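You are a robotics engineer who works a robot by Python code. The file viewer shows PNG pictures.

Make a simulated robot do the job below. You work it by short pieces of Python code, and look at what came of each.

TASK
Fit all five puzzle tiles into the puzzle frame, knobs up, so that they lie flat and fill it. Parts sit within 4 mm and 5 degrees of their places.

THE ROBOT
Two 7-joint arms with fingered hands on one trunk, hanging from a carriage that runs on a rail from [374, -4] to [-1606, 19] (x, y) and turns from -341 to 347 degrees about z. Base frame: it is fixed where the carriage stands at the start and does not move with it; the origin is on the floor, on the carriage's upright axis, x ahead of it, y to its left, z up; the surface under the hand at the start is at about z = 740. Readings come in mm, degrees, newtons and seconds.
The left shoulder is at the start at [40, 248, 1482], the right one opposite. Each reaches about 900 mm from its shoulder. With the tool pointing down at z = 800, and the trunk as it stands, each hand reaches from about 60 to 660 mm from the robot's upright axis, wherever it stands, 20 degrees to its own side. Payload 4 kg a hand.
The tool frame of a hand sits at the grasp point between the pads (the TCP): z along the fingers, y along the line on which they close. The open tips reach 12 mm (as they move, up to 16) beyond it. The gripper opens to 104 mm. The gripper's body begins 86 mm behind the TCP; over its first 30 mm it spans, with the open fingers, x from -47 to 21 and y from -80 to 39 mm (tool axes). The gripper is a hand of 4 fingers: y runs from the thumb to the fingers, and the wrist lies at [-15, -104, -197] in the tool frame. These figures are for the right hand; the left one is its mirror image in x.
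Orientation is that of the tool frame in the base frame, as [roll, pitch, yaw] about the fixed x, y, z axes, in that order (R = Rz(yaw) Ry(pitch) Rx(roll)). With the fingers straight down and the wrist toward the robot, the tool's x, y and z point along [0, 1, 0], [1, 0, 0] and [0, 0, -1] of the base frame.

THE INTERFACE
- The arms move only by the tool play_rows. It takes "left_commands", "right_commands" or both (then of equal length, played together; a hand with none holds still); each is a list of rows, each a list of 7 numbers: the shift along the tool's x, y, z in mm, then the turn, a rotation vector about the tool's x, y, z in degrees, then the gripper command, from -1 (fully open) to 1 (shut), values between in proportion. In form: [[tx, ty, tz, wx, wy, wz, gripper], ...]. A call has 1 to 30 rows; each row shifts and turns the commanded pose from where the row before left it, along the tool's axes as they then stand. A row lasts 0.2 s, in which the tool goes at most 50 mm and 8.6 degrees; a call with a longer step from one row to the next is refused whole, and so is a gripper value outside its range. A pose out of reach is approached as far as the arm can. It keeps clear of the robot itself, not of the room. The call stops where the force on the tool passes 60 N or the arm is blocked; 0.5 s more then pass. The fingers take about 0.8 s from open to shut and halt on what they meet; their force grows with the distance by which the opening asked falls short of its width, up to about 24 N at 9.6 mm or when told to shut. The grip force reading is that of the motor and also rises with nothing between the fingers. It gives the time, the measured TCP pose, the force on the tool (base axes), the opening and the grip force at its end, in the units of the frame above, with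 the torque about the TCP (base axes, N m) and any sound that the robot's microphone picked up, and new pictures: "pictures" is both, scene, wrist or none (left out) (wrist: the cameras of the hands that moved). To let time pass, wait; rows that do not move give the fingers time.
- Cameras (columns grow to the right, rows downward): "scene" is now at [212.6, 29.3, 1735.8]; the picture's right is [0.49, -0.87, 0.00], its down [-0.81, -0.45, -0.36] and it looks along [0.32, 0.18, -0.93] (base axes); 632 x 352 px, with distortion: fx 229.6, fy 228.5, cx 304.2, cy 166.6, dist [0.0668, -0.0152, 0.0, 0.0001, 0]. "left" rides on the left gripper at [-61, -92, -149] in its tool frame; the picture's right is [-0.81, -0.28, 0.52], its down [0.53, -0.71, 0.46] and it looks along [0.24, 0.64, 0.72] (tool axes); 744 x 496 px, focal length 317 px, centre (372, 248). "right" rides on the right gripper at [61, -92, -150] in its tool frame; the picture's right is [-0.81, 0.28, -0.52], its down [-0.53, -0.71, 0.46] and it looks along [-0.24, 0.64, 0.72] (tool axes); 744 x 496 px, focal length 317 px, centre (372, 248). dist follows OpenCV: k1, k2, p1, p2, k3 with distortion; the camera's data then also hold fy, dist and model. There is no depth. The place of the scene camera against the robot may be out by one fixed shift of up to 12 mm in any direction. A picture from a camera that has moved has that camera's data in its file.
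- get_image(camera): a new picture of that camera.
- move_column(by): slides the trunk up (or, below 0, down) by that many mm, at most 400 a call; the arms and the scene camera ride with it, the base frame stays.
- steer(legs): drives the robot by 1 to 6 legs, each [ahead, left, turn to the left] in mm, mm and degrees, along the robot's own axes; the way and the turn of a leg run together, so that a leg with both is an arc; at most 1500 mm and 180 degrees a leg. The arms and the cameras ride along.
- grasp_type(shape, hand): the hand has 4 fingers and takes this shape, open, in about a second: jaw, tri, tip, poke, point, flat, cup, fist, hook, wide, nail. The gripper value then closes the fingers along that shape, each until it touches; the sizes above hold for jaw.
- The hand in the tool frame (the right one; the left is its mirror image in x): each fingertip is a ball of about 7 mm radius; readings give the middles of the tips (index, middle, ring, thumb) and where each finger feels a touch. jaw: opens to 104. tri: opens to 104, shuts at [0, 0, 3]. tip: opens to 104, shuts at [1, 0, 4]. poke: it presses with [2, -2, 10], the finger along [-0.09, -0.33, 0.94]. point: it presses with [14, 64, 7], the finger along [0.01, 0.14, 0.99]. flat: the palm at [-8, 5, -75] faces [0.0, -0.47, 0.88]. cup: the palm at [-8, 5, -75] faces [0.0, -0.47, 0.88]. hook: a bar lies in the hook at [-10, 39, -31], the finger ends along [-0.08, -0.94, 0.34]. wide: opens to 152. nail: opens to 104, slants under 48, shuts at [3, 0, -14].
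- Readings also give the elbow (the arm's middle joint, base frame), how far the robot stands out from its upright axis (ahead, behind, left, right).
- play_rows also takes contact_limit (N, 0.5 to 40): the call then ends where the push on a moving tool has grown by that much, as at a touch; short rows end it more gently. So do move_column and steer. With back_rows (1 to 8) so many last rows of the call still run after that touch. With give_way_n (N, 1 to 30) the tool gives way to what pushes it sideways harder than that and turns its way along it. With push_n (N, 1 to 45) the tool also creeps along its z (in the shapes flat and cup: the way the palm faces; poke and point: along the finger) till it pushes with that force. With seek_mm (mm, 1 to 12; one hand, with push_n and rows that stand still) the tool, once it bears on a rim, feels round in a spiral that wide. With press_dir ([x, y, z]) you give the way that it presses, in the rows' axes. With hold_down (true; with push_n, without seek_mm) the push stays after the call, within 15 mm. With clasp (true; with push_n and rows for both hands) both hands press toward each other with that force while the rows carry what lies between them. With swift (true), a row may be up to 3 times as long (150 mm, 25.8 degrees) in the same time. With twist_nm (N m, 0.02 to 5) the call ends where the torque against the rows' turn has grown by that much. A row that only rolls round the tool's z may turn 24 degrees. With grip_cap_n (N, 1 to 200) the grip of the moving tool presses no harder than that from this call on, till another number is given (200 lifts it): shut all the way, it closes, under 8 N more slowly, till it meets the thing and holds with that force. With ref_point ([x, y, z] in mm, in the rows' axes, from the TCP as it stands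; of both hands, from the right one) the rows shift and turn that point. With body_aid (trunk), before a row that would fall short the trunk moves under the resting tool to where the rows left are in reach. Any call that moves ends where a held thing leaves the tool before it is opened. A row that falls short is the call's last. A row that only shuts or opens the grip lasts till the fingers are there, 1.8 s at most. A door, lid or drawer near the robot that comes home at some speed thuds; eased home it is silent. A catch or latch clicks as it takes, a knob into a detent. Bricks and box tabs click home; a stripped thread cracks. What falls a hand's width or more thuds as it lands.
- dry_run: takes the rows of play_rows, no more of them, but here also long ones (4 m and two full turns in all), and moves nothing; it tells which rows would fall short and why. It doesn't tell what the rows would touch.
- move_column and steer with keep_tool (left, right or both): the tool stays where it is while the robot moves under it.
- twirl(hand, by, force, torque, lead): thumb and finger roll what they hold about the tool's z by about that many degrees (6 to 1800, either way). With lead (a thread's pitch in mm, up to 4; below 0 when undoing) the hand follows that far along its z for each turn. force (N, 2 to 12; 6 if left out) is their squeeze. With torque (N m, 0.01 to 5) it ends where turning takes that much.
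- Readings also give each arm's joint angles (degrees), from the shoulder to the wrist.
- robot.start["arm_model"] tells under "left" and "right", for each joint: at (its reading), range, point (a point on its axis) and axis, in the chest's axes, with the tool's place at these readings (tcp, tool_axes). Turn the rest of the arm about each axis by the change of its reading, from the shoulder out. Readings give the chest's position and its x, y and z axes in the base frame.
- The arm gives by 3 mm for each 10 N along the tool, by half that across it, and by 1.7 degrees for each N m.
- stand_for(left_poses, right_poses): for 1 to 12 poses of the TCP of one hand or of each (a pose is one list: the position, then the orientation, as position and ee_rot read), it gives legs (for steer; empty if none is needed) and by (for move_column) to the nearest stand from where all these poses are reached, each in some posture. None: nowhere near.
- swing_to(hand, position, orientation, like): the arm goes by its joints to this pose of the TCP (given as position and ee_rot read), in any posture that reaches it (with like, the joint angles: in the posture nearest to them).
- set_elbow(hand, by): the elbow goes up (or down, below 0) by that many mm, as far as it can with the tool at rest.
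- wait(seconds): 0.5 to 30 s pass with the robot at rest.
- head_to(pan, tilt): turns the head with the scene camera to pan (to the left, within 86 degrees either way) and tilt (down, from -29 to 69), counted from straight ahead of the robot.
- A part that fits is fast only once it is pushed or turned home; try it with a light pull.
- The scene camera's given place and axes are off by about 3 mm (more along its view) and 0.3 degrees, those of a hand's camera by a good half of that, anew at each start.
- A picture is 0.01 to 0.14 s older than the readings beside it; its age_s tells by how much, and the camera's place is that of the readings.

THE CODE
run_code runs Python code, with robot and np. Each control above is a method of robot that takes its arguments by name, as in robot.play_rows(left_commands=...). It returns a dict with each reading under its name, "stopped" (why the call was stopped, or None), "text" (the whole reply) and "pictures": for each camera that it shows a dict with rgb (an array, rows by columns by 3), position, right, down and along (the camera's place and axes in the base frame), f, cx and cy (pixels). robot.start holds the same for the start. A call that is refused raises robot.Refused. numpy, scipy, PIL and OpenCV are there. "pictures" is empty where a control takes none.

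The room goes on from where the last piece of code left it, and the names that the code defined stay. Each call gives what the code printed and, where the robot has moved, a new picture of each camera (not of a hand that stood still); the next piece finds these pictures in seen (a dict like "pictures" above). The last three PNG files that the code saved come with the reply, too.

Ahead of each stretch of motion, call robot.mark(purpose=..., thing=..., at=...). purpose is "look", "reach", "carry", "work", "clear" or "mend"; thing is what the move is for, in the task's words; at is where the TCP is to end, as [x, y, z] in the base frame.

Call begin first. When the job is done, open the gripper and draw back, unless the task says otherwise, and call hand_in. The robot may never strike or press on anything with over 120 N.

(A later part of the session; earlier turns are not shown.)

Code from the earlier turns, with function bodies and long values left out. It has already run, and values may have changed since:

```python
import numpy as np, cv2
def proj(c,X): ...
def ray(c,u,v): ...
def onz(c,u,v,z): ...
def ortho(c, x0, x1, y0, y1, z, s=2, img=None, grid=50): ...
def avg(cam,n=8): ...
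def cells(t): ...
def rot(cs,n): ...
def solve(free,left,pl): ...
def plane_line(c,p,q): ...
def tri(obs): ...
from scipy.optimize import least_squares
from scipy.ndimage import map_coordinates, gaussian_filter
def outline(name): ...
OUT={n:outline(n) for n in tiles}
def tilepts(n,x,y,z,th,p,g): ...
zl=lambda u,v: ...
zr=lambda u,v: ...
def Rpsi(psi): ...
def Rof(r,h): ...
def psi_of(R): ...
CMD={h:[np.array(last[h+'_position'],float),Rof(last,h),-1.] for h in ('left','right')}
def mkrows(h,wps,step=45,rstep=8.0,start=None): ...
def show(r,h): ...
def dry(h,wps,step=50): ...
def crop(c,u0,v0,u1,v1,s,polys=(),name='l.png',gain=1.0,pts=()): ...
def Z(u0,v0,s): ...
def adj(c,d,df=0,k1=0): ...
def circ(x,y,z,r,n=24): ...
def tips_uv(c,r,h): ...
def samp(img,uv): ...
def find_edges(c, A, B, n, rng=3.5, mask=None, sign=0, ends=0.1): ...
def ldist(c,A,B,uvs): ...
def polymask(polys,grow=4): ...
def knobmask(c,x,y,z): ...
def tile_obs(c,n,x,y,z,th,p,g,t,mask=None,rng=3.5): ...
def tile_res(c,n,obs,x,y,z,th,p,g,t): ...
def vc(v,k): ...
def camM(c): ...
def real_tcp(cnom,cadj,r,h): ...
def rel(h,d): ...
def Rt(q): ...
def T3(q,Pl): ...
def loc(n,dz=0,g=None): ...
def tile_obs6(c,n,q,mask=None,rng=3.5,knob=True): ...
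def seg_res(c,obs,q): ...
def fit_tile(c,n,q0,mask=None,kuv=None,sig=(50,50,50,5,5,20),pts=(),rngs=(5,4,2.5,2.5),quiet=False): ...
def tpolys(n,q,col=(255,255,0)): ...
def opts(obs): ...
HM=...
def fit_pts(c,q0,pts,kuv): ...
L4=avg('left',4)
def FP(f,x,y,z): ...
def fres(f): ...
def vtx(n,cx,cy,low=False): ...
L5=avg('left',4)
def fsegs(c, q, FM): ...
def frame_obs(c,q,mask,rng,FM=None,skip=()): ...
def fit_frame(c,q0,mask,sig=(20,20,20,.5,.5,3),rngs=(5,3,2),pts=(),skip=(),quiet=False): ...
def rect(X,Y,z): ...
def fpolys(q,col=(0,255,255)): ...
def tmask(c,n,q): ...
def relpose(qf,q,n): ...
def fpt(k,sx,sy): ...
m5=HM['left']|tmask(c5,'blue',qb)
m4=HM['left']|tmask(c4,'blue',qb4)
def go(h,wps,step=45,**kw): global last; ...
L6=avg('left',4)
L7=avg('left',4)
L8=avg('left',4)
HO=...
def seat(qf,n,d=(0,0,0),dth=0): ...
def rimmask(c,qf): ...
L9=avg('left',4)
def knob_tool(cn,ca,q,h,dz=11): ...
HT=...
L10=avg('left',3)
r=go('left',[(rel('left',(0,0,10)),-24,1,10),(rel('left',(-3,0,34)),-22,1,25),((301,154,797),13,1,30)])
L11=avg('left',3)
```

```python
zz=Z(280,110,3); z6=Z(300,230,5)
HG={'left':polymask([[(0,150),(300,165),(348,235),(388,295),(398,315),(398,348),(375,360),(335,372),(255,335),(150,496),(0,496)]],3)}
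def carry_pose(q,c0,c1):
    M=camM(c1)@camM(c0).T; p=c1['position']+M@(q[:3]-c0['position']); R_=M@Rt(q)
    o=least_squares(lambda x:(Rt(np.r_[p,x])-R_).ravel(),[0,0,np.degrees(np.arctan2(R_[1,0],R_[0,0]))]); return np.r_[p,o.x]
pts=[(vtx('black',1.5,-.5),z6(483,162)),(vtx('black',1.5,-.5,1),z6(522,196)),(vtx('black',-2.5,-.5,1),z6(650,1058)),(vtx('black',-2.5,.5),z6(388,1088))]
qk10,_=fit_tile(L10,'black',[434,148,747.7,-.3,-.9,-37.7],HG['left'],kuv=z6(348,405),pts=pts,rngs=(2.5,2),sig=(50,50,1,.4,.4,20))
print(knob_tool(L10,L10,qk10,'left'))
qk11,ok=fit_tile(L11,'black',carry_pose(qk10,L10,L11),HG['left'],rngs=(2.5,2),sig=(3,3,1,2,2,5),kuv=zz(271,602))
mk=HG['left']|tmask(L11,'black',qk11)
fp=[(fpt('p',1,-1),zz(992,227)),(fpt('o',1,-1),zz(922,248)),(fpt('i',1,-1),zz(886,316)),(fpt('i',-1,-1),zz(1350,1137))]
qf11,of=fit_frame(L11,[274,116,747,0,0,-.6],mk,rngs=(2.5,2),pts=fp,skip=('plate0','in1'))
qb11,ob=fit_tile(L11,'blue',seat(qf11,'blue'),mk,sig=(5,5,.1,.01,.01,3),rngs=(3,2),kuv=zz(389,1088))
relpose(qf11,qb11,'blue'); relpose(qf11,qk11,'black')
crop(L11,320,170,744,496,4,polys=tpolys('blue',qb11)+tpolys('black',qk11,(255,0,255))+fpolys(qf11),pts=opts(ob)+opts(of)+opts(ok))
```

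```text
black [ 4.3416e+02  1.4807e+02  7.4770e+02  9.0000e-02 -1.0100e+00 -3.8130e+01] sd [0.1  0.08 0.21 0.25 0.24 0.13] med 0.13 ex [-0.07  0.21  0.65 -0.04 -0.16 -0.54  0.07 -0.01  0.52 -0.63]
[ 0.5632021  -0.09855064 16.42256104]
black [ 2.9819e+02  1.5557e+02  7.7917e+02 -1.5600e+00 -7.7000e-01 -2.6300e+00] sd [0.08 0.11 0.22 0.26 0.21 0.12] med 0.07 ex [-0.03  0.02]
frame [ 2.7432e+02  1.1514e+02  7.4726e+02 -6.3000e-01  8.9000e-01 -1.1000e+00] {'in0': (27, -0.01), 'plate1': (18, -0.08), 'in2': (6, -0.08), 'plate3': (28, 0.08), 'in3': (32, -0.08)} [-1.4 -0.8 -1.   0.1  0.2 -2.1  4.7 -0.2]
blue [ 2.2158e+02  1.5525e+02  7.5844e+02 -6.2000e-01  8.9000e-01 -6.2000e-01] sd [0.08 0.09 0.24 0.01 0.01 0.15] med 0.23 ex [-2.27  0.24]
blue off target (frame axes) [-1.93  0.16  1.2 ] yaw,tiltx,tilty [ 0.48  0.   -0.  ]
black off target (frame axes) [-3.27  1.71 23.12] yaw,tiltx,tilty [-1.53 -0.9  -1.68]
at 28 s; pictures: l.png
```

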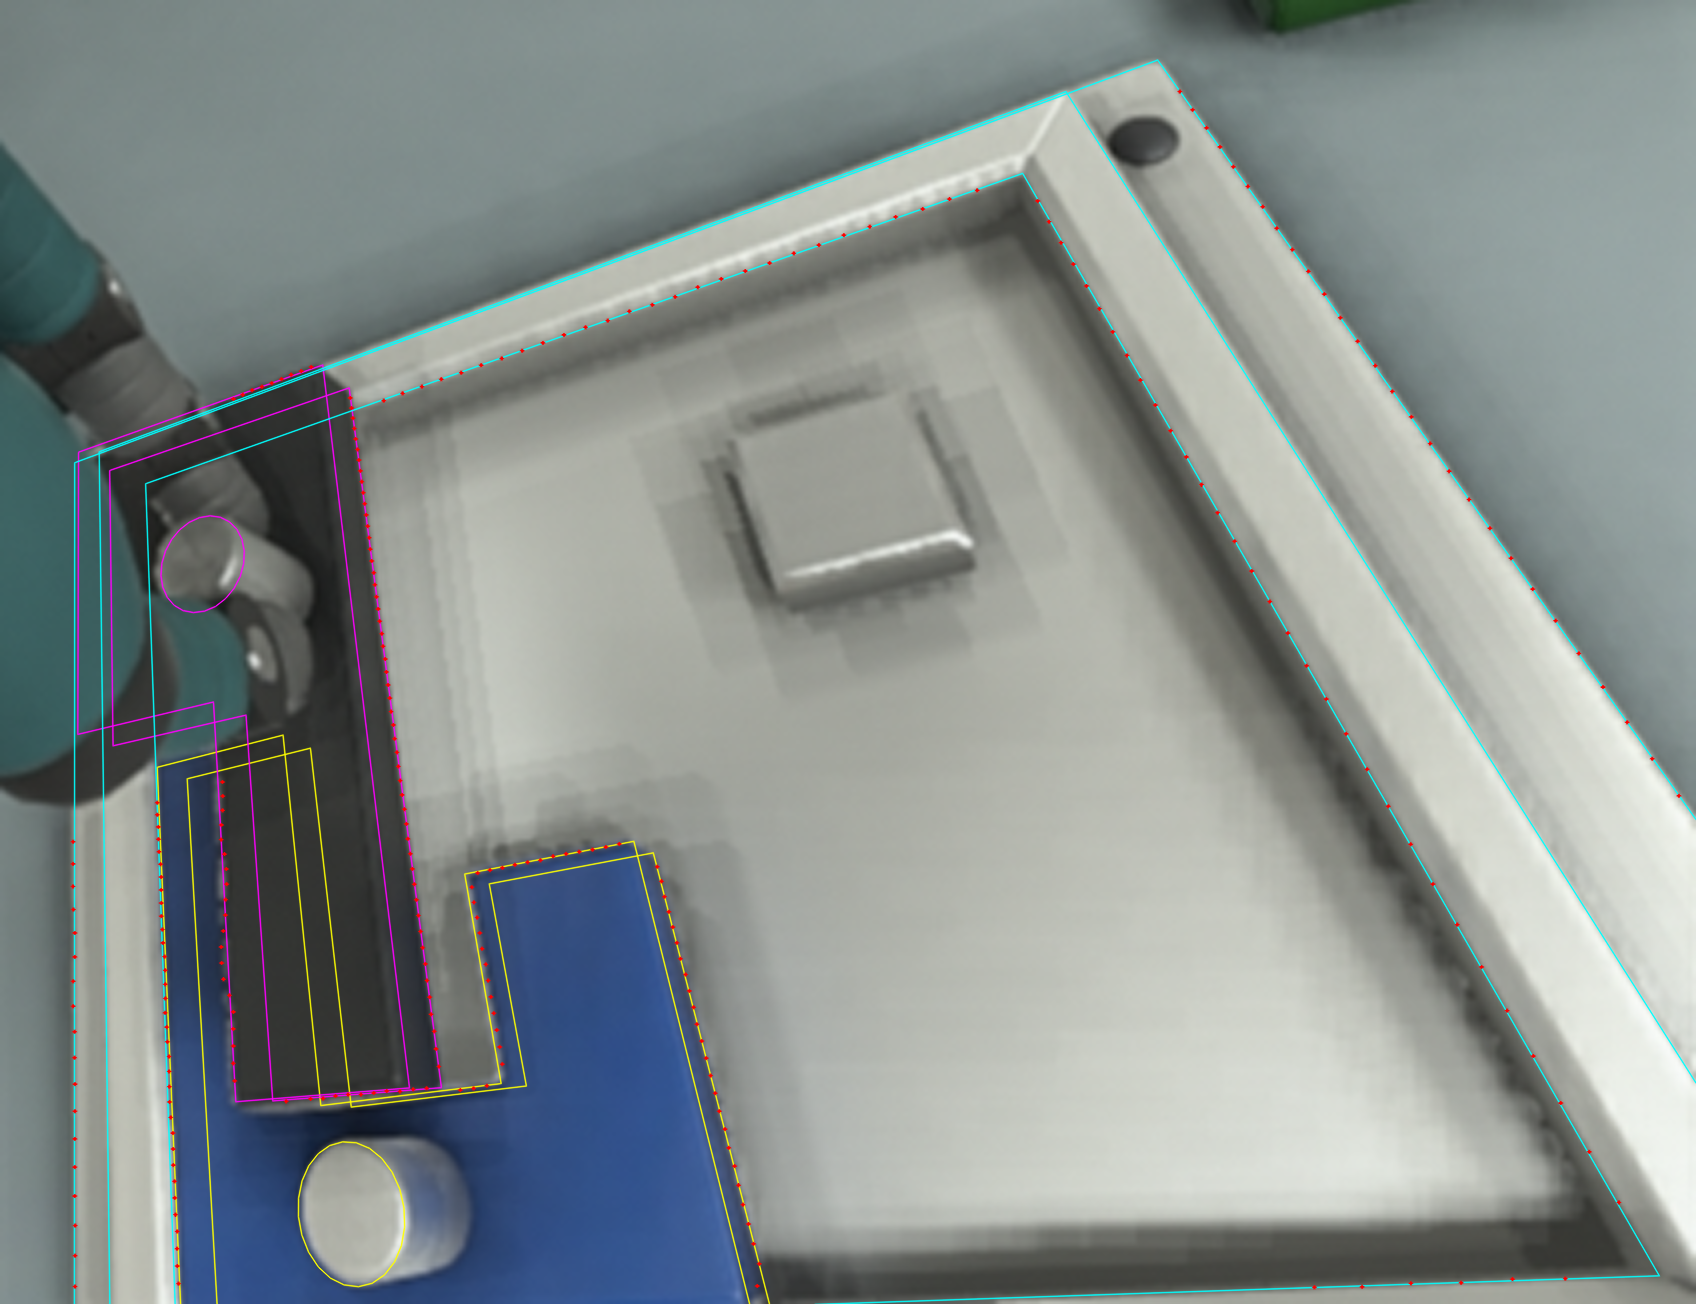

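```python
G=dict(PIT=25.87,gt=.7,gb=.3,THK=9.8,KH=21.2,hx=65.07,hy=78.25,zi=10.5,ox=74.8,oy=88.0,zt=12.4,px=82.88,py=103.4,zp=0.,bh=12.)
def tloc(n,low,G):
    V,O_=OUT[n]; return np.c_[V*G['PIT']+O_*(G['gb'] if low else G['gt']),np.full(len(V),-G['THK'] if low else 0.)]
SQ=np.array([(1,-1),(1,1),(-1,1),(-1,-1)],float)
def segment(obj,k,i,G):
    if obj=='frame':
        X,Y,z={'plate':(G['px'],G['py'],G['zp']),'in':(G['hx'],G['hy'],G['zi']),'fl':(G['hx'],G['hy'],0),'out':(G['ox'],G['oy'],G['zt']),'blk':(G['bh'],G['bh'],0)}[k]
        o_=np.array([G['PIT'],-1.5*G['PIT'],0]) if k=='blk' else 0
        return np.r_[SQ[i]*[X,Y],z]+o_,np.r_[SQ[(i+1)%4]*[X,Y],z]+o_
    T=tloc(obj,k=='low',G); return T[i],T[(i+1)%len(T)]
def vis_segs(c,obj,q,G):
    cl=Rt(q).T@(c['position']-q[:3]); S=[]
    if obj=='frame':
        for i in range(4):
            nr=(SQ[i]+SQ[(i+1)%4])/2; d=cl[:2]@nr; H=cl[2]
            ang=(d-abs(nr)@[G['hx'],G['hy']])/(H-G['zi'])
            hid=(abs(nr)@[G['ox'],G['oy']]-d)/(H-G['zt'])*G['zt']-abs(nr)@[G['px']-G['ox'],G['py']-G['oy']]
            if hid<-1.5: S.append(('plate',i))
            if hid>1.5 or (d-abs(nr)@[G['ox'],G['oy']])/H>.15: S.append(('out',i))
            if ang<-.08: S.append(('in',i))
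            if ang<-.3: S.append(('fl',i))
    else:
        T=tloc(obj,False,G)
        for i in range(len(T)):
            e=T[(i+1)%len(T)]-T[i]; nr=np.array([e[1],-e[0],0])/np.linalg.norm(e); s=(cl-T[i])@nr/cl[2]
            if s>.12: S.append(('low',i))
            if s<-.0: S.append(('top',i))
    return S
def solid(c,n,q,G,grow=2,top_only=False):
    T=T3(q,tloc(n,0,G)); B=T3(q,tloc(n,1,G))
    if top_only: return cv2.erode(polymask([proj(c,T)],0),np.ones((3,3),np.uint8))
    return polymask([proj(c,T),proj(c,B)]+[proj(c,np.array([T[i-1],T[i],B[i],B[i-1]])) for i in range(len(T))],grow)
def kmask(c,q,G): return polymask([cv2.convexHull(proj(c,T3(q,np.r_[circ(0,0,0,7.5),circ(0,0,G['KH'],7.5)])).astype(np.float32))[:,0]],3)
def infront(c,q): return (q[:3]-c['position'])@c['along']>60
def observe(c,objs,mask,G,rng,only=None):
    # objs: name->pose; returns list of (obj,k,i,uvs)
    objs={n:q for n,q in objs.items() if infront(c,q)}
    m0=mask.copy(); T_={n:q for n,q in objs.items() if n!='frame'}
    for n,q in T_.items(): m0|=kmask(c,q,G)
    out=[]; qf=objs.get('frame')
    inside=lambda q:qf is not None and np.all(abs((Rt(qf).T@(q[:3]-qf[:3]))[:2])<[66,79]) and (Rt(qf).T@(q[:3]-qf[:3]))[2]<13
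    for n,q in objs.items():
        if only and n not in only: continue
        m=m0.copy(); ml=m0.copy()
        for n2,q2 in T_.items():
            if n2==n: continue
            if n=='frame' or q2[2]>q[2]+3: m|=solid(c,n2,q2,G,1 if inside(q2) else 3)
            if n=='frame' or q2[2]>q[2]-7: ml|=solid(c,n2,q2,G,3)
        if n!='frame':
            ml|=solid(c,n,q,G,top_only=True)
            if inside(q):
                rm=1-cv2.erode(polymask([proj(c,T3(qf,rect(G['hx'],G['hy'],G['zi'])))],0),np.ones((5,5),np.uint8)); m|=rm; ml|=rm
        for k,i in vis_segs(c,n,q,G):
            A,B=segment(n,k,i,G); ln=np.linalg.norm(B-A); A,B=T3(q,A),T3(q,B)
            if min((A-c['position'])@c['along'],(B-c['position'])@c['along'])<20: continue
            npx=np.linalg.norm(proj(c,A)-proj(c,B))
            es=find_edges(c,A,B,int(min(max(npx/5,3),60)),rng,(m|ml) if k in('low','fl') else m,ends=2.5/ln)
            if len(es)>=3: out.append((n,k,i,np.array([u for _,u in es])))
    return out
def ores(c,objs,obs,G):
    return [ldist(c,*T3(objs[n],np.array(segment(n,k,i,G))),uv)*(.3 if k=='fl' else 1) for n,k,i,uv in obs]
def draw(c,objs,G,obs,box,s,name='l.png',gain=1.2):
    pl=[]
    for n,q in objs.items():
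        if not infront(c,q): continue
        if n=='frame': pl+=[(T3(q,rect(*a_)),(0,255,255)) for a_ in ((G['px'],G['py'],G['zp']),(G['hx'],G['hy'],G['zi']),(G['ox'],G['oy'],G['zt']))]
        else: pl+=[(T3(q,tloc(n,0,G)),(255,255,0)),(T3(q,tloc(n,1,G)),(255,128,255)),(T3(q,circ(0,0,G['KH'],7.2)),(255,255,0))]
    crop(c,*box,s,polys=pl,pts=[(u,(255,0,0)) for o_ in obs for u in o_[3]],name=name,gain=gain)
def coarse(c,objs,mask,G,R=10):
    # image shift -> camera rotation
    if 'sm' not in c: c['sm']=gaussian_filter(np.sqrt(c['rgbf']),(0.7,0.7,0))
    U=[];N=[]
    for n,q in objs.items():
        if not infront(c,q): continue
        for k,i in vis_segs(c,n,q,G):
            if k=='fl': continue
            A,B=T3(q,np.array(segment(n,k,i,G)))
            if min((A-c['position'])@c['along'],(B-c['position'])@c['along'])<20: continue
            a_,b_=proj(c,A),proj(c,B); d=b_-a_; L_=np.linalg.norm(d)
            for t in np.linspace(.05,.95,int(min(L_/4,80))+2):
                u=a_+d*t
                if R<u[0]<744-R and R<u[1]<496-R and not mask[int(u[1]),int(u[0])]: U.append(u); N.append([-d[1]/L_,d[0]/L_])
    U=np.array(U);N=np.array(N); best=(-1,0,0)
    for du in np.arange(-R,R+.1,1):
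        for dv in np.arange(-R,R+.1,1):
            p_=U+[du,dv]; s=np.sqrt(np.linalg.norm(samp(c['sm'],p_+N)-samp(c['sm'],p_-N),axis=1)).sum()
            if s>best[0]: best=(s,du,dv)
    return np.array([0,0,0,np.degrees(best[2]/317),-np.degrees(best[1]/317),0])
def fit_cam(c,objs,mask,G,d0=None,fixed=None,rngs=(4,3,2)):
    fx={n:q for n,q in objs.items() if fixed is None or n in fixed}
    d=coarse(c,fx,mask,G) if d0 is None else d0
    for rng in rngs:
        obs=observe(adj(c,d),objs,mask,G,rng,only=fx)
        o=least_squares(lambda d:np.r_[np.concatenate(ores(adj(c,d),objs,obs,G))/.5,d/[2.5,2.5,2.5,.6,.6,.6]],d,loss='soft_l1'); d=o.x
    return d,obs,np.median(abs(o.fun))*.5
W={'frame':np.array([273.5,116,747,0,0,-.7]),'red':np.array([199,-120,748.5,0,0,-106.6]),'green':np.array([389.5,-50.5,748.5,0,0,79.4]),'yellow':np.array([498.5,-40,748.5,0,0,-95.8])}
WB=np.array([221.3,155.5,756.8,0,0,-.6])
H7=polymask([[(0,150),(300,165),(355,210),(385,265),(380,277),(362,290),(365,348),(410,355),(412,380),(395,395),(335,400),(255,340),(150,496),(0,496)]],3)
VW={'L4':(L4,m4,0),'L5':(L5,m5,0),'L6':(L6,HM['left']|polymask([[(380,240),(445,270),(372,382),(345,355)]],3),0),'L7':(L7,H7,1),'L8':(L8,HO['left'],1),'L9':(L9,HT['left'],1),'L10':(L10,HG['left'],1),'L11':(L11,mk,1)}
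D={}
for k,(c,m,hb) in VW.items():
    ob_=dict(W); 
    if hb: ob_['blue']=WB
    D[k],obs,med=fit_cam(c,ob_,m,G); print(k,np.round(D[k],2),round(med,2),sum(len(o_[3]) for o_ in obs))
```

```text
L4 [-2.18  2.98 -0.21  0.17  0.69 -0.63] 0.29 352
L5 [-1.98  1.07  0.04  0.12  0.64 -0.51] 0.26 382
L6 [-1.68  1.66 -0.97  0.    0.71 -0.48] 0.27 355
L7 [-2.47  0.01  1.33  0.06  0.55 -0.47] 0.38 385
L8 [-2.27  1.4   2.26  0.31  0.63 -0.64] 0.35 358
L9 [ 1.3  -2.67 -4.47 -0.59 -0.55  0.48] 0.4 232
L10 [ 2.22 -6.69 -8.12 -1.54 -0.63  1.18] 0.44 199
L11 [-1.91  0.21  0.55 -0.25  0.23 -0.22] 0.37 314
at 28 s; pictures: none, as the robot has not moved
```

```python
use=['L4','L5','L6','L7','L8','L9','L10','L11']
gk=['PIT','gt','gb','THK','hx','hy','zi','ox','oy','zt','px','py']
KN={'L11':[('blue',Z(280,110,3)(389,1088))],'L7':[('blue',Z(280,110,4)(604,946))],'L8':[('blue',Z(330,140,4)(398,828))],'L4':[('red',Z(270,0,4)(1279,131))]}
def unpack(x):
    G_=dict(G); G_.update(zip(gk,x[:len(gk)])); j=len(gk); G_['KH']=x[j]; zt=x[j+1]; j+=2
    W_={'frame':np.r_[x[j:j+3],0,0,x[j+3]]}; j+=4
    for n in ('red','green','yellow'): W_[n]=np.r_[x[j:j+2],zt,0,0,x[j+2]]; j+=3
    W_['blue']=np.r_[x[j:j+2],W_['frame'][2]+G_['THK'],0,0,x[j+2]]; j+=3
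    return G_,W_,{k:x[j+6*i:j+6*i+6] for i,k in enumerate(use)}
x=np.r_[[G[k] for k in gk],G['KH'],748.5,W['frame'][[0,1,2,5]],np.concatenate([W[n][[0,1,5]] for n in ('red','green','yellow')]),WB[[0,1,5]],np.concatenate([D[k] for k in use])]
def objs_for(k,W_): return {n:q for n,q in W_.items() if n!='blue' or VW[k][2]}
for it,rng in enumerate((3,2.5,2,2)):
    G_,W_,D_=unpack(x)
    OB={k:observe(adj(VW[k][0],D_[k]),objs_for(k,W_),VW[k][1],G_,rng) for k in use}
    def bres(x):
        G_,W_,D_=unpack(x); r_=[]
        for k in use:
            c=adj(VW[k][0],D_[k]); r_+=[e/.6 for e in ores(c,W_,OB[k],G_)]; r_.append(D_[k]/[2,2,2,.5,.5,.5])
            for n,uv in KN.get(k,[]): r_.append((proj(c,T3(W_[n],[0,0,G_['KH']]))-uv)/.2)
        r_.append([(G_['PIT']-25.9)/.1,(W_['red'][2]-747.9)/.5])
        return np.concatenate(r_)
    o=least_squares(bres,x,loss='soft_l1',x_scale='jac',max_nfev=15); x=o.x
G_,W_,D_=unpack(x)
print({k:round(float(v_),2) for k,v_ in G_.items()}); print({k:np.round(q,2).tolist() for k,q in W_.items()})
for k in use:
    e=ores(adj(VW[k][0],D_[k]),W_,OB[k],G_); print(k,np.round(D_[k],2),round(np.median(abs(np.concatenate(e))),2),[(o_[0][0]+o_[1]+str(o_[2]),round(float(np.median(e_)),1)) for o_,e_ in zip(OB[k],e) if abs(np.median(e_))>.45])
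draw(adj(L11,D_['L11']),W_,G_,OB['L11'],(320,30,744,496),3)
draw(adj(L10,D_['L10']),W_,G_,OB['L10'],(400,20,744,496),3,name='r.png')
```

```text
{'PIT': 26.04, 'gt': 0.78, 'gb': 1.28, 'THK': 11.49, 'KH': 20.63, 'hx': -30.68, 'hy': 78.01, 'zi': 12.33, 'ox': -106491265.62, 'oy': -731869135048706.0, 'zt': -746212614.38, 'px': 83.09, 'py': -39626518.25, 'zp': 0.0, 'bh': 12.0}
{'frame': [371.21, 115.4, 744.3, 0.0, 0.0, -0.69], 'red': [198.47, -116.06, 747.97, 0.0, 0.0, -106.99], 'green': [391.86, -49.1, 747.97, 0.0, 0.0, 80.22], 'yellow': [502.33, -39.6, 747.97, 0.0, 0.0, -96.5], 'blue': [223.52, 157.08, 755.79, 0.0, 0.0, -0.76]}
L4 [-0.01  1.56  0.79 -0.12  0.02 -0.03] 0.25 [('rlow0', -0.6), ('rlow2', -0.7), ('glow3', -0.5)]
L5 [-0.12  0.71  1.01  0.09  0.04 -0.06] 0.25 [('rlow2', -0.5), ('gtop2', -0.6)]
L6 [-0.21  0.71 -0.46 -0.22  0.09  0.09] 0.25 [('ffl3', 0.6), ('rtop6', -0.5), ('gtop0', -0.6), ('glow3', -0.6)]
L7 [-0.48 -0.46  1.29  0.   -0.13 -0.07] 0.13 [('rtop1', 0.8), ('gtop0', -0.6), ('btop6', 0.6)]
L8 [-0.24 -0.16  1.17  0.03 -0.14 -0.1 ] 0.15 [('rtop1', 0.9), ('rlow7', 0.5), ('gtop0', -0.5), ('btop2', -0.7)]
L9 [ 2.31 -0.96 -3.08 -0.23 -1.12  0.25] 0.25 [('glow3', -0.9), ('ytop2', 0.9)]
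L10 [ 7.62 -3.51 -5.21 -0.68 -2.01  0.83] 0.5 [('glow1', 1.0), ('glow3', 0.5), ('glow4', -1.0), ('ylow5', -1.1)]
L11 [-2.4   0.09  2.75 -0.01  0.28 -0.35] 0.25 [('ffl0', -0.5), ('glow3', 0.5), ('btop6', 0.5)]
at 28 s; pictures: l.png, r.png
```

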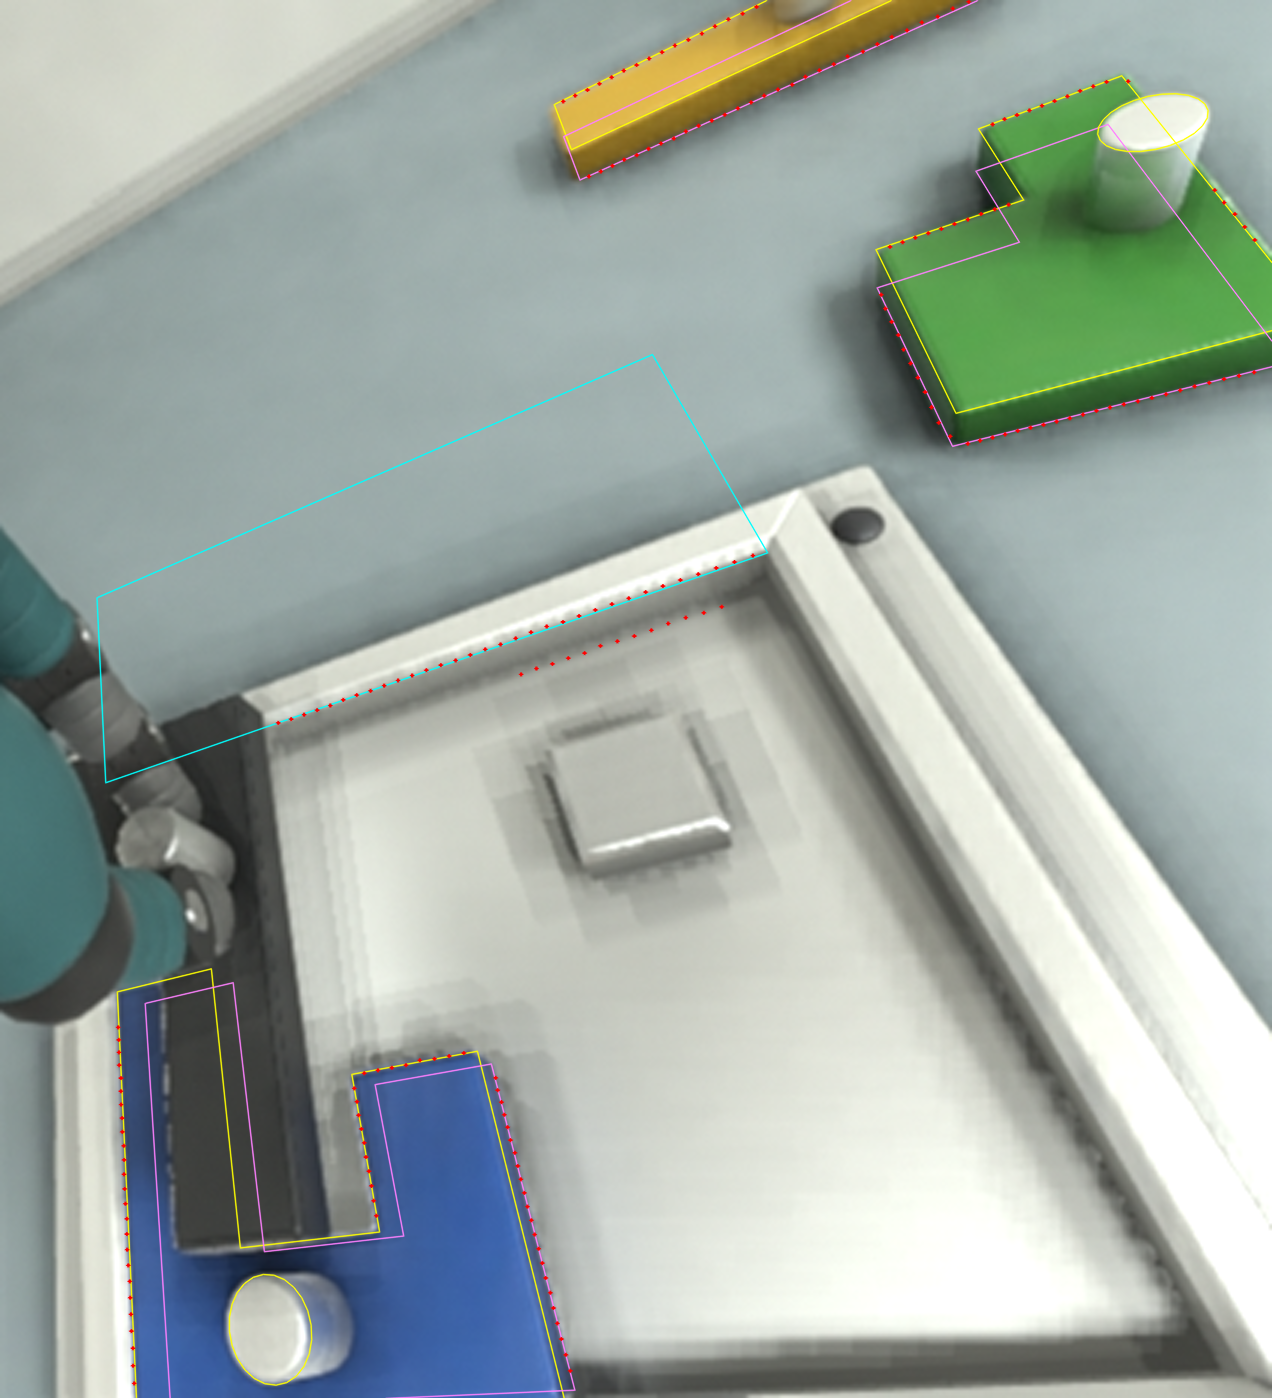

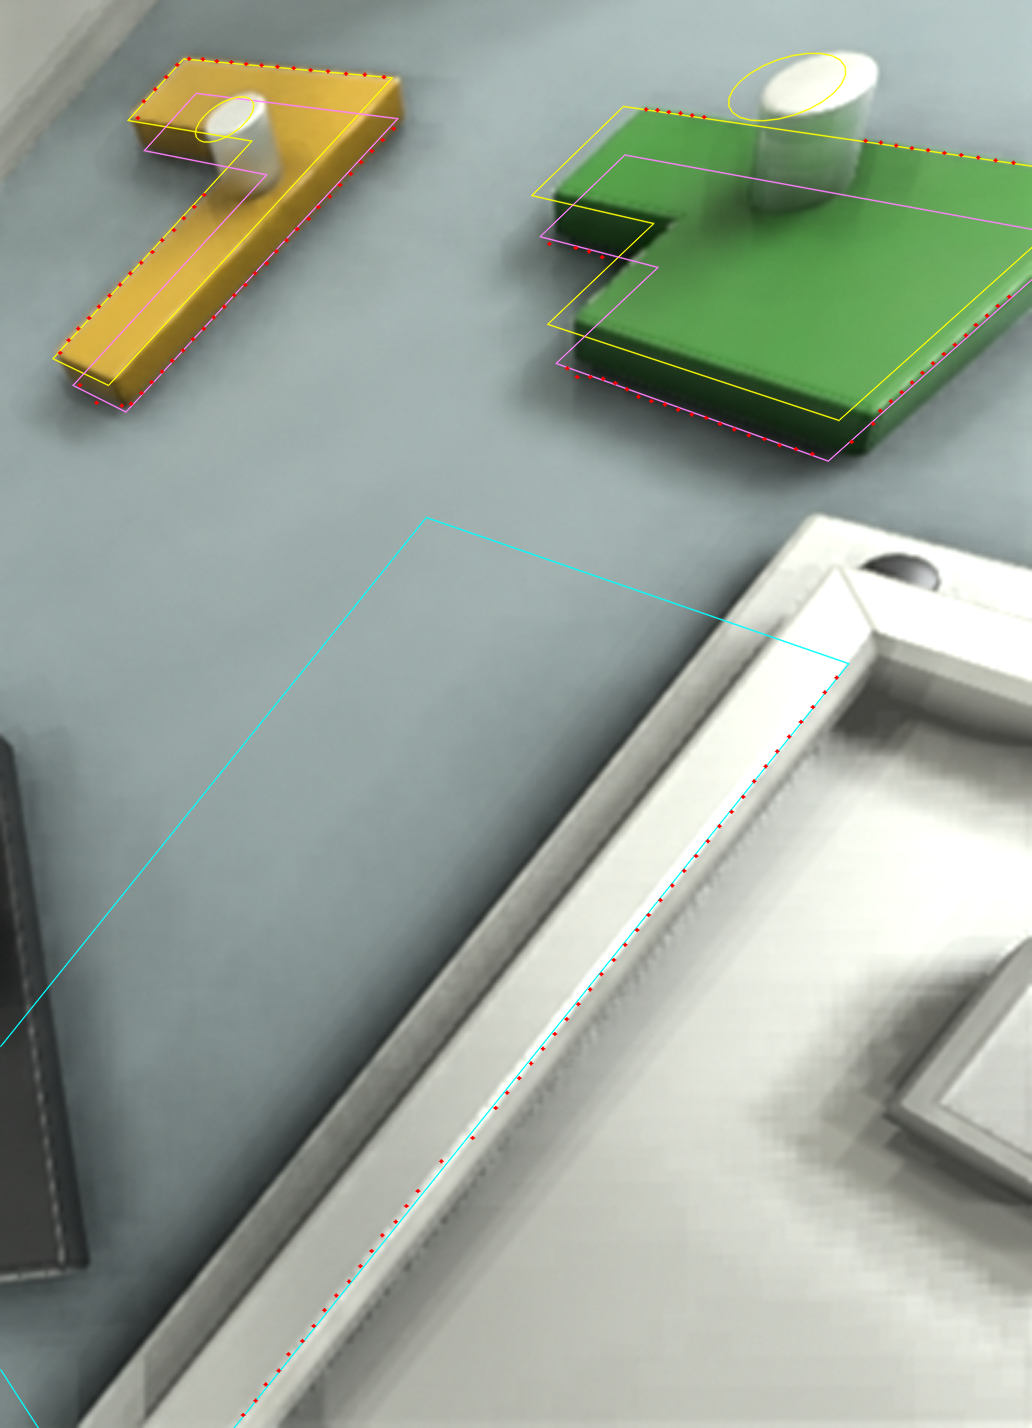

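```python
G.update(PIT=26.0,gt=.8,gb=1.2,THK=11.3,KH=20.6,hx=65.5,hy=78.5,zi=11.5,ox=75.2,oy=88.3,zt=13.3,px=83.1,py=103.7)
W={'frame':np.array([274.8,116,745,0,0,-.7]),'red':W_['red'],'green':W_['green'],'yellow':W_['yellow']}; WB=W_['blue']
zq=Z(400,20,3)
KN['L10']=[('green',zq(819,83)),('yellow',zq(236,113))]; KN['L9']=[('green',(660.5,84.3)),('yellow',(486.3,83))]
KN['L11']+=[('green',Z(320,30,3)(1153,121))]
D=dict(D_)
for k,fp in (('L10',zq(817,514)),('L9',(659.5,212))):
    c=VW[k][0]
    f=lambda d:np.concatenate([(proj(adj(c,d),T3(W[n],[0,0,G['KH']]))-uv)/.5 for n,uv in KN[k]]+[(proj(adj(c,d),T3(W['frame'],[G['px'],-G['py'],0]))-fp),d/[2,2,2,.5,.5,.5]])
    D[k]=least_squares(f,np.zeros(6)).x; print(k,np.round(D[k],2))
x=np.r_[[G[k] for k in gk],G['KH'],748.,W['frame'][[0,1,2,5]],np.concatenate([W[n][[0,1,5]] for n in ('red','green','yellow')]),WB[[0,1,5]],np.concatenate([D[k] for k in use])]
x0=x.copy()
def run_ba(x,rngs):
    global OB
    for rng in rngs:
        G_,W_,D_=unpack(x)
        OB={k:observe(adj(VW[k][0],D_[k]),objs_for(k,W_),VW[k][1],G_,rng) for k in use}
        def bres(x):
            G_,W_,D_=unpack(x); r_=[]
            for k in use:
                c=adj(VW[k][0],D_[k]); r_+=[e/.6 for e in ores(c,W_,OB[k],G_)]; r_.append(D_[k]/[1.5,1.5,1.5,.4,.4,.4])
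                for n,uv in KN.get(k,[]): r_.append((proj(c,T3(W_[n],[0,0,G_['KH']]))-uv)/.3)
            r_.append([(G_['PIT']-26)/.03,(W_['red'][2]-747.9)/.5]); r_.append((x[:len(gk)]-x0[:len(gk)])/1.)
            return np.concatenate(r_)
        x=least_squares(bres,x,loss='soft_l1',max_nfev=12).x
    return x
x=run_ba(x,(3.5,3,2.5,2))
G_,W_,D_=unpack(x)
print({k:round(float(v_),2) for k,v_ in G_.items()}); print({k:np.round(q,2).tolist() for k,q in W_.items()})
for k in use:
    e=ores(adj(VW[k][0],D_[k]),W_,OB[k],G_); print(k,np.round(D_[k],2),round(np.median(abs(np.concatenate(e))),2),[(o_[0][0]+o_[1]+str(o_[2]),round(float(np.median(e_)),1)) for o_,e_ in zip(OB[k],e) if abs(np.median(e_))>.45])
draw(adj(L11,D_['L11']),W_,G_,OB['L11'],(320,30,744,496),3)
draw(adj(L10,D_['L10']),W_,G_,OB['L10'],(400,20,744,496),3,name='r.png')
draw(adj(L7,D_['L7']),W_,G_,OB['L7'],(320,50,644,480),3,name='s.png')
```

```text
L10 [ 2.39  0.74  0.57 -0.21 -0.57 -0.54]
L9 [ 1.21 -0.03  1.5  -0.07 -0.68 -0.46]
{'PIT': 26.0, 'gt': 0.91, 'gb': 1.14, 'THK': 10.98, 'KH': 20.52, 'hx': 65.42, 'hy': 78.39, 'zi': 10.98, 'ox': 75.94, 'oy': 88.3, 'zt': 12.63, 'px': 84.2, 'py': 104.34, 'zp': 0.0, 'bh': 12.0}
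{'frame': [275.63, 115.45, 745.2, 0.0, 0.0, -0.85], 'red': [197.13, -115.22, 749.89, 0.0, 0.0, -107.04], 'green': [389.23, -49.6, 749.89, 0.0, 0.0, 79.88], 'yellow': [499.66, -39.9, 749.89, 0.0, 0.0, -96.18], 'blue': [223.26, 156.0, 756.17, 0.0, 0.0, -0.65]}
L4 [ 1.23  1.5  -0.01  0.03 -0.06 -0.06] 0.13 [('rlow0', -0.5), ('rlow2', -0.7)]
L5 [ 0.66  0.74  0.24  0.23  0.02 -0.11] 0.13 [('rtop1', 0.5), ('rlow2', -0.6), ('rlow7', 0.5), ('gtop2', -0.5), ('glow3', 0.8)]
L6 [ 0.93  1.18 -0.86  0.    0.05 -0.07] 0.12 [('rlow2', -0.6)]
L7 [ 0.22 -0.81  0.62  0.11 -0.13  0.01] 0.13 [('rtop1', 0.8)]
L8 [ 0.04 -0.65  0.53  0.11 -0.09 -0.01] 0.13 [('rtop1', 1.1), ('rlow7', 0.5), ('btop5', 0.6)]
L9 [ 0.08 -0.58  2.59  0.22  0.11 -0.24] 0.14 [('gtop2', 0.6)]
L10 [ 0.51  0.51  0.77  0.16  0.2  -0.17] 0.13 [('gtop2', 0.8), ('ylow5', 0.6)]
L11 [-0.51 -0.04  0.94  0.16  0.02 -0.1 ] 0.11 []
at 28 s; pictures: l.png, r.png, s.png
```

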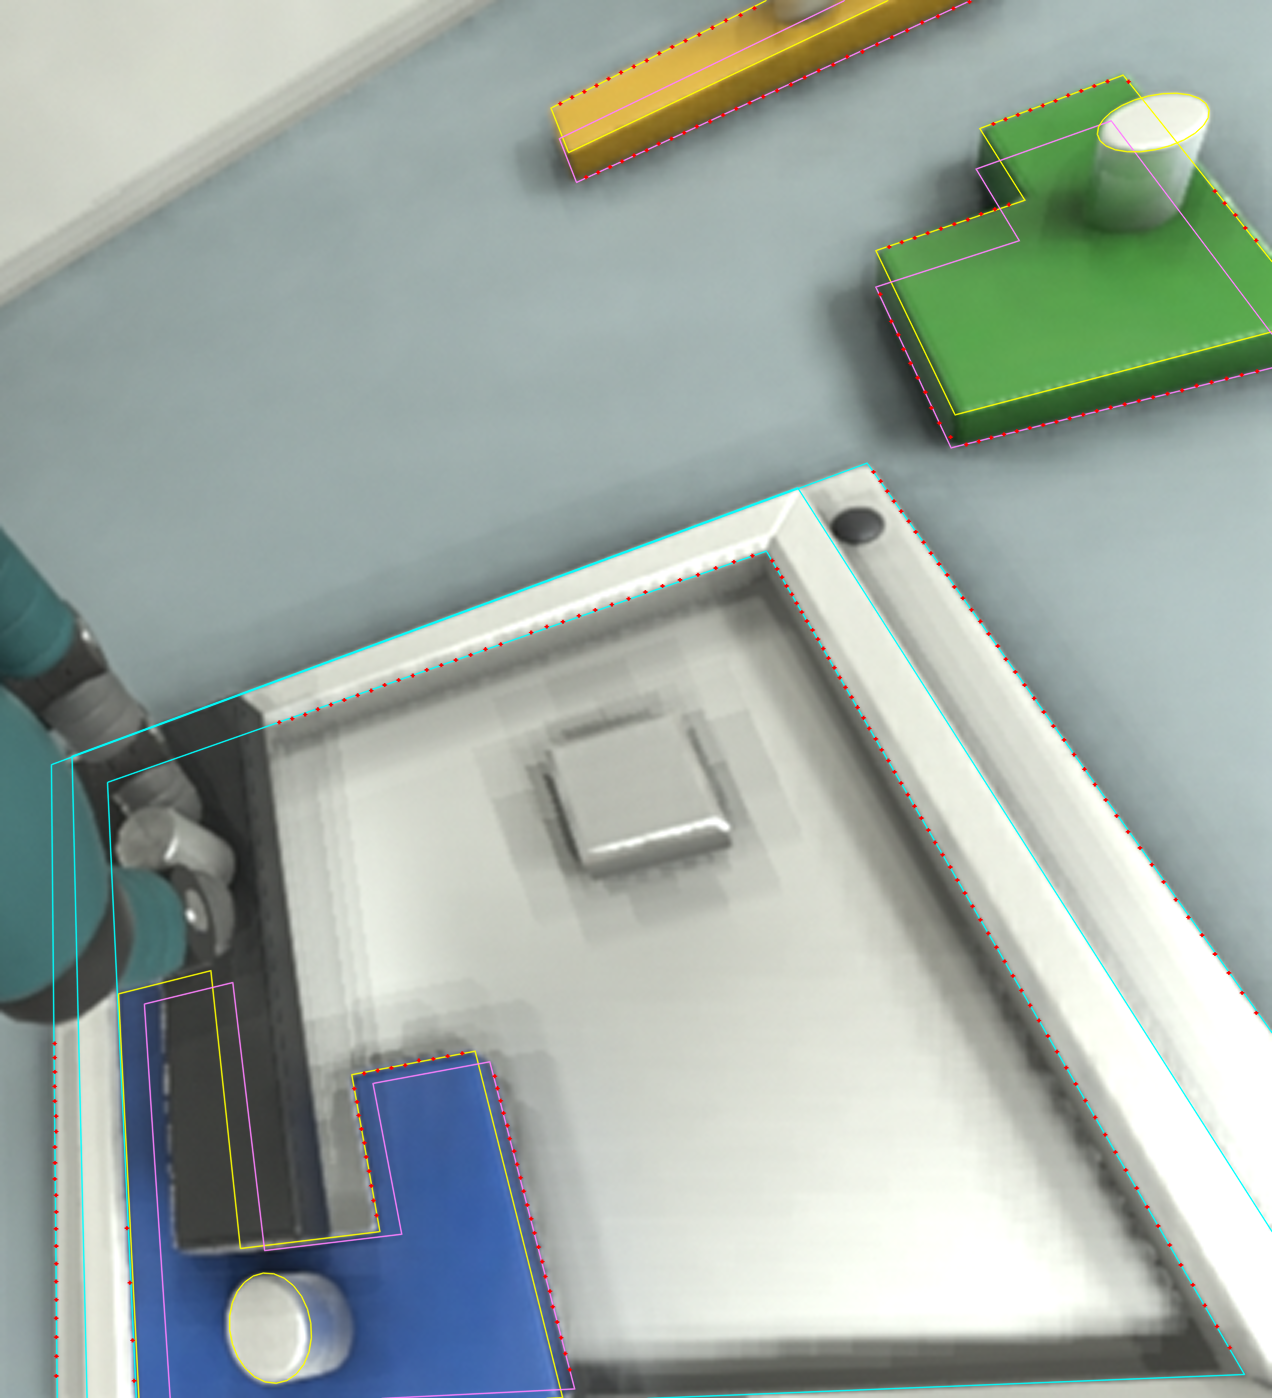

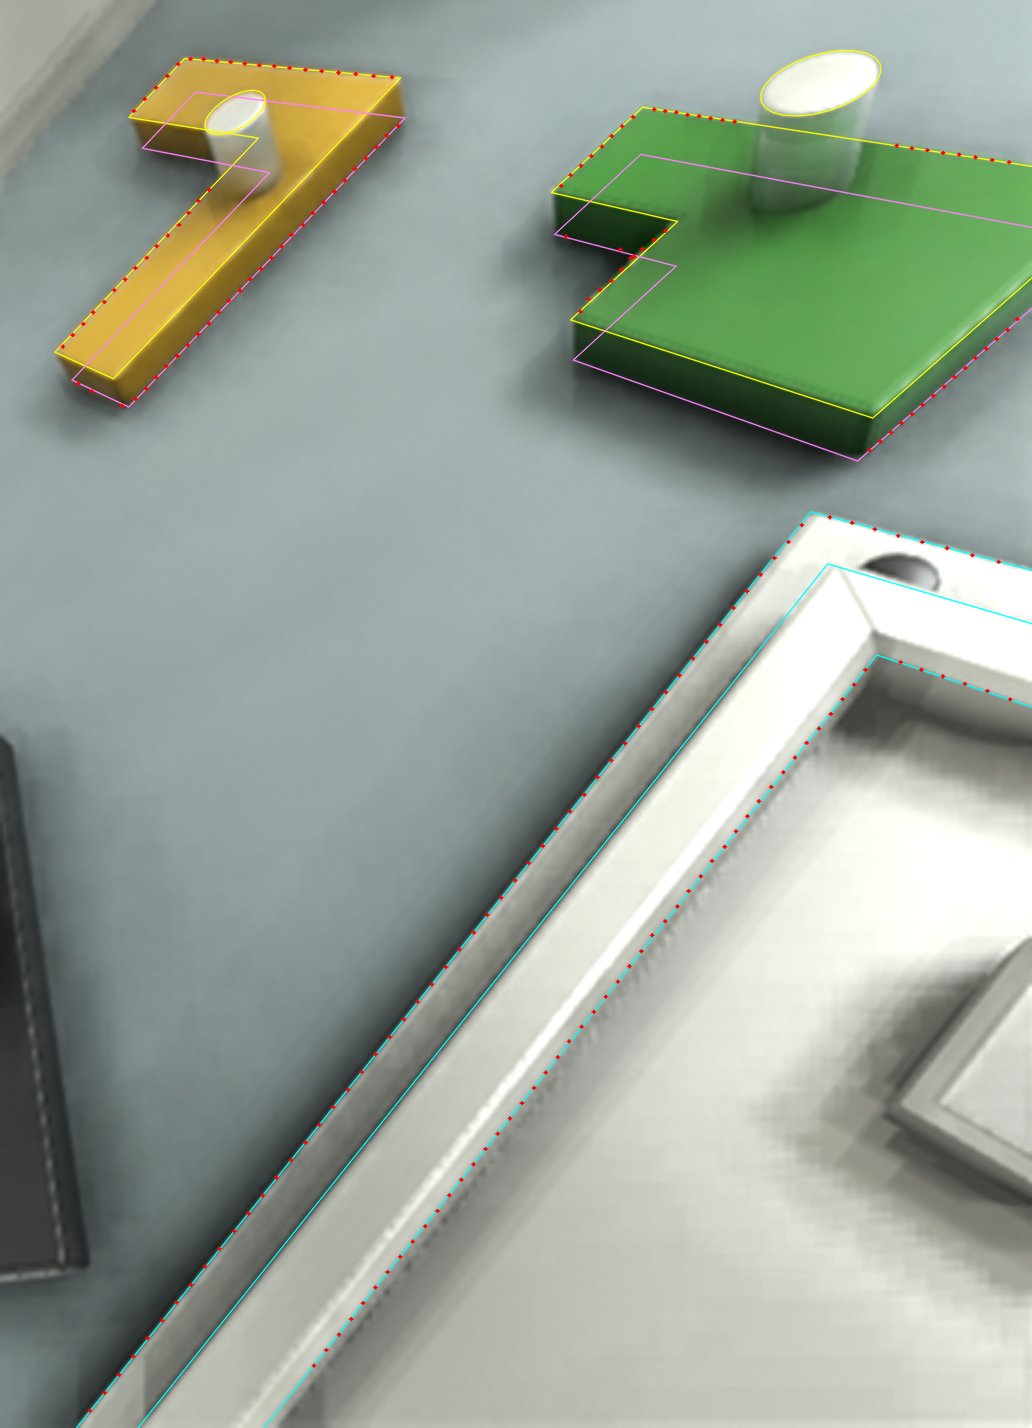

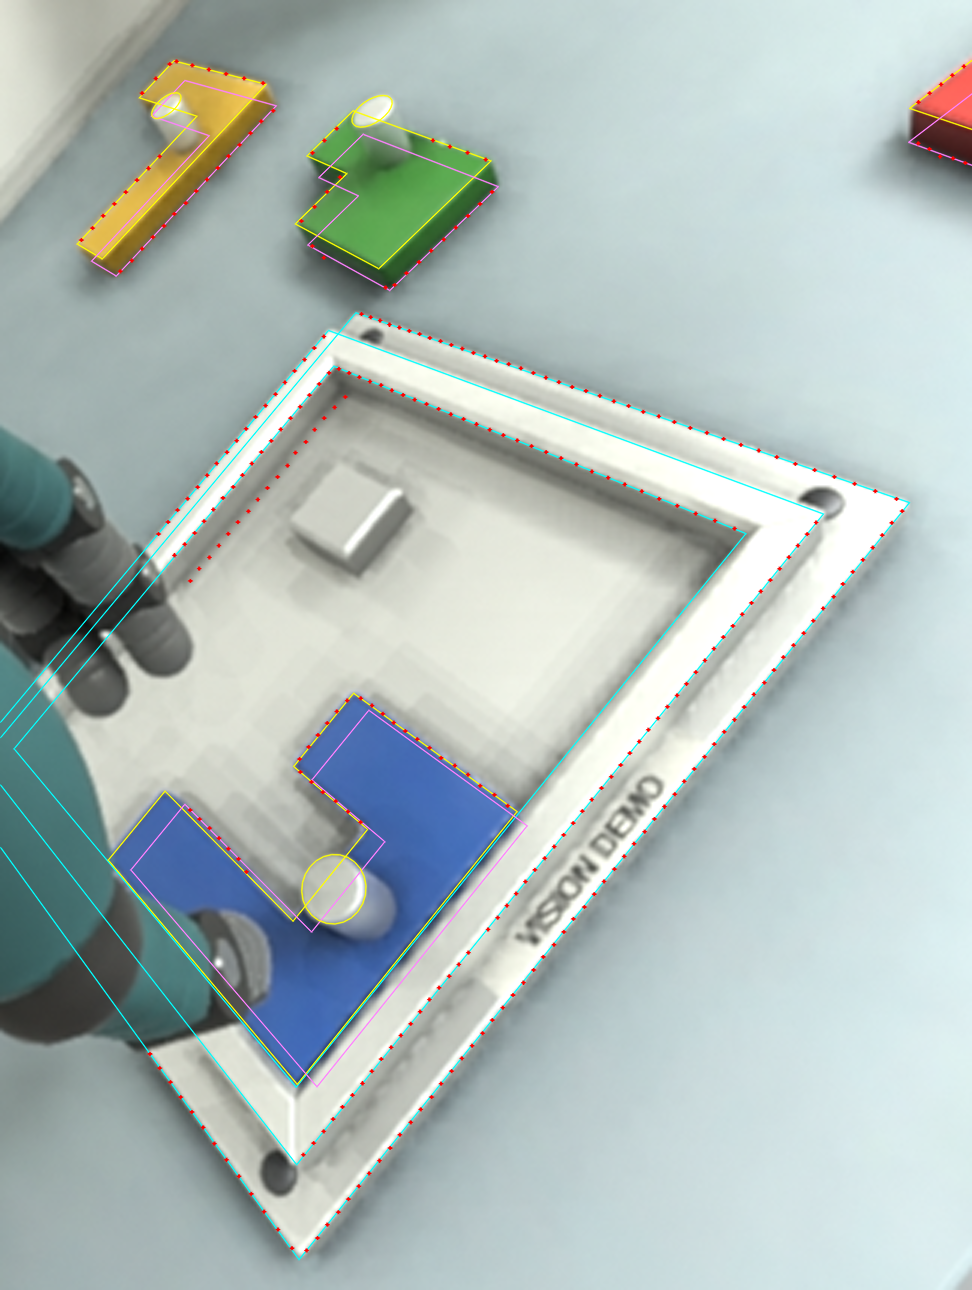

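```python
G=dict(G_); W=dict(W_); PIT=G['PIT']; THK=G['THK']; KH=G['KH']
def knob_edges(c,q,mask,rng=2):
    # edge points on the rim of the knob's top face
    P_=T3(q,circ(0,0,G['KH'],7.2,20)); out=[]
    for i in range(20):
        es=find_edges(c,P_[i],P_[(i+1)%20],1,rng,mask,ends=.5)
        if es: out.append((i,es[0][1]))
    return out
def fit_obj(c,n,q0,others,mask,sig=(3,3,1,2,2,5),kuv=None,pts=(),rngs=(3,2.5,2),quiet=False):
    q=np.array(q0,float); q0=q.copy()
    def ex(q):
        r_=[np.zeros(0)]
        if kuv is not None: r_.append((proj(c,T3(q,[0,0,G['KH']]))-kuv)/.2)
        for P_,uv in pts: r_.append((proj(c,T3(q,P_))-uv)/.7)
        return np.concatenate(r_)
    if len(pts): q=least_squares(lambda q:np.r_[ex(q),(q-q0)/sig],q).x
    for rng in rngs:
        obs=observe(c,{**others,n:q},mask,G,rng,only=[n])
        o=least_squares(lambda q:np.r_[np.concatenate(ores(c,{n:q},obs,G))/.6,ex(q),(q-q0)/sig],q,loss='soft_l1'); q=o.x
    if not quiet: print(n,np.round(q,2),'sd',np.round(np.sqrt(np.diag(np.linalg.inv(o.jac.T@o.jac))),2),[(o_[1]+str(o_[2]),len(e),round(float(np.median(e)),1)) for o_,e in zip(obs,ores(c,{n:q},obs,G))],np.round(ex(q)*.2,1))
    return q,obs
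def vx(n,cx,cy,low=False):
    V,_=OUT[n]; i=np.argmin(((V-[cx,cy])**2).sum(1)); assert np.allclose(V[i],[cx,cy]),(V,cx,cy); return tloc(n,low,G)[i]
c10=adj(L10,D_['L10']); c11=adj(L11,D_['L11'])
qk10,ok=fit_obj(c10,'black',[434,148,749.9,0,0,-38],{},HG['left'],sig=(5,5,.3,.2,.2,5),kuv=z6(348,405)); print(knob_tool(L10,c10,qk10,'left'))
q0=carry_pose(qk10,c10,c11); print(np.round(q0,2))
qk11,ok=fit_obj(c11,'black',q0,{},HG['left'],sig=(2,2,.5,2,2,5),kuv=Z(280,110,3)(271,602))
relpose(W['frame'],W['blue'],'blue'); relpose(W['frame'],qk11,'black')
draw(c11,{'black':qk11},G,ok,(320,240,480,470),6,gain=1.8)
```

```text
black [ 4.3315e+02  1.4699e+02  7.4811e+02 -5.0000e-02 -1.1000e-01 -3.7800e+01] sd [0.46 0.09 0.65 0.18 0.2  0.15] [('low0', 35, -0.1), ('top1', 4, 0.0), ('top4', 15, -0.4)] [-0. -0.]
[ 0.06493796 -0.80767249 14.72765505]
[ 2.9863e+02  1.5676e+02  7.8058e+02  1.0000e-01 -2.2000e-01 -9.1000e-01]
black [ 2.9895e+02  1.5567e+02  7.8011e+02 -2.1800e+00 -4.8000e-01 -2.4700e+00] sd [0.34 0.25 0.56 0.39 0.35 0.21] [('low0', 35, -0.0), ('top1', 4, 0.0), ('top4', 16, -0.2)] [0. 0.]
blue off target (frame axes) [-0.96  0.76  0.  ] yaw,tiltx,tilty [0.2 0.  0. ]
black off target (frame axes) [-3.28  1.55 23.94] yaw,tiltx,tilty [-1.61 -2.17 -0.52]
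at 28 s; pictures: l.png
```

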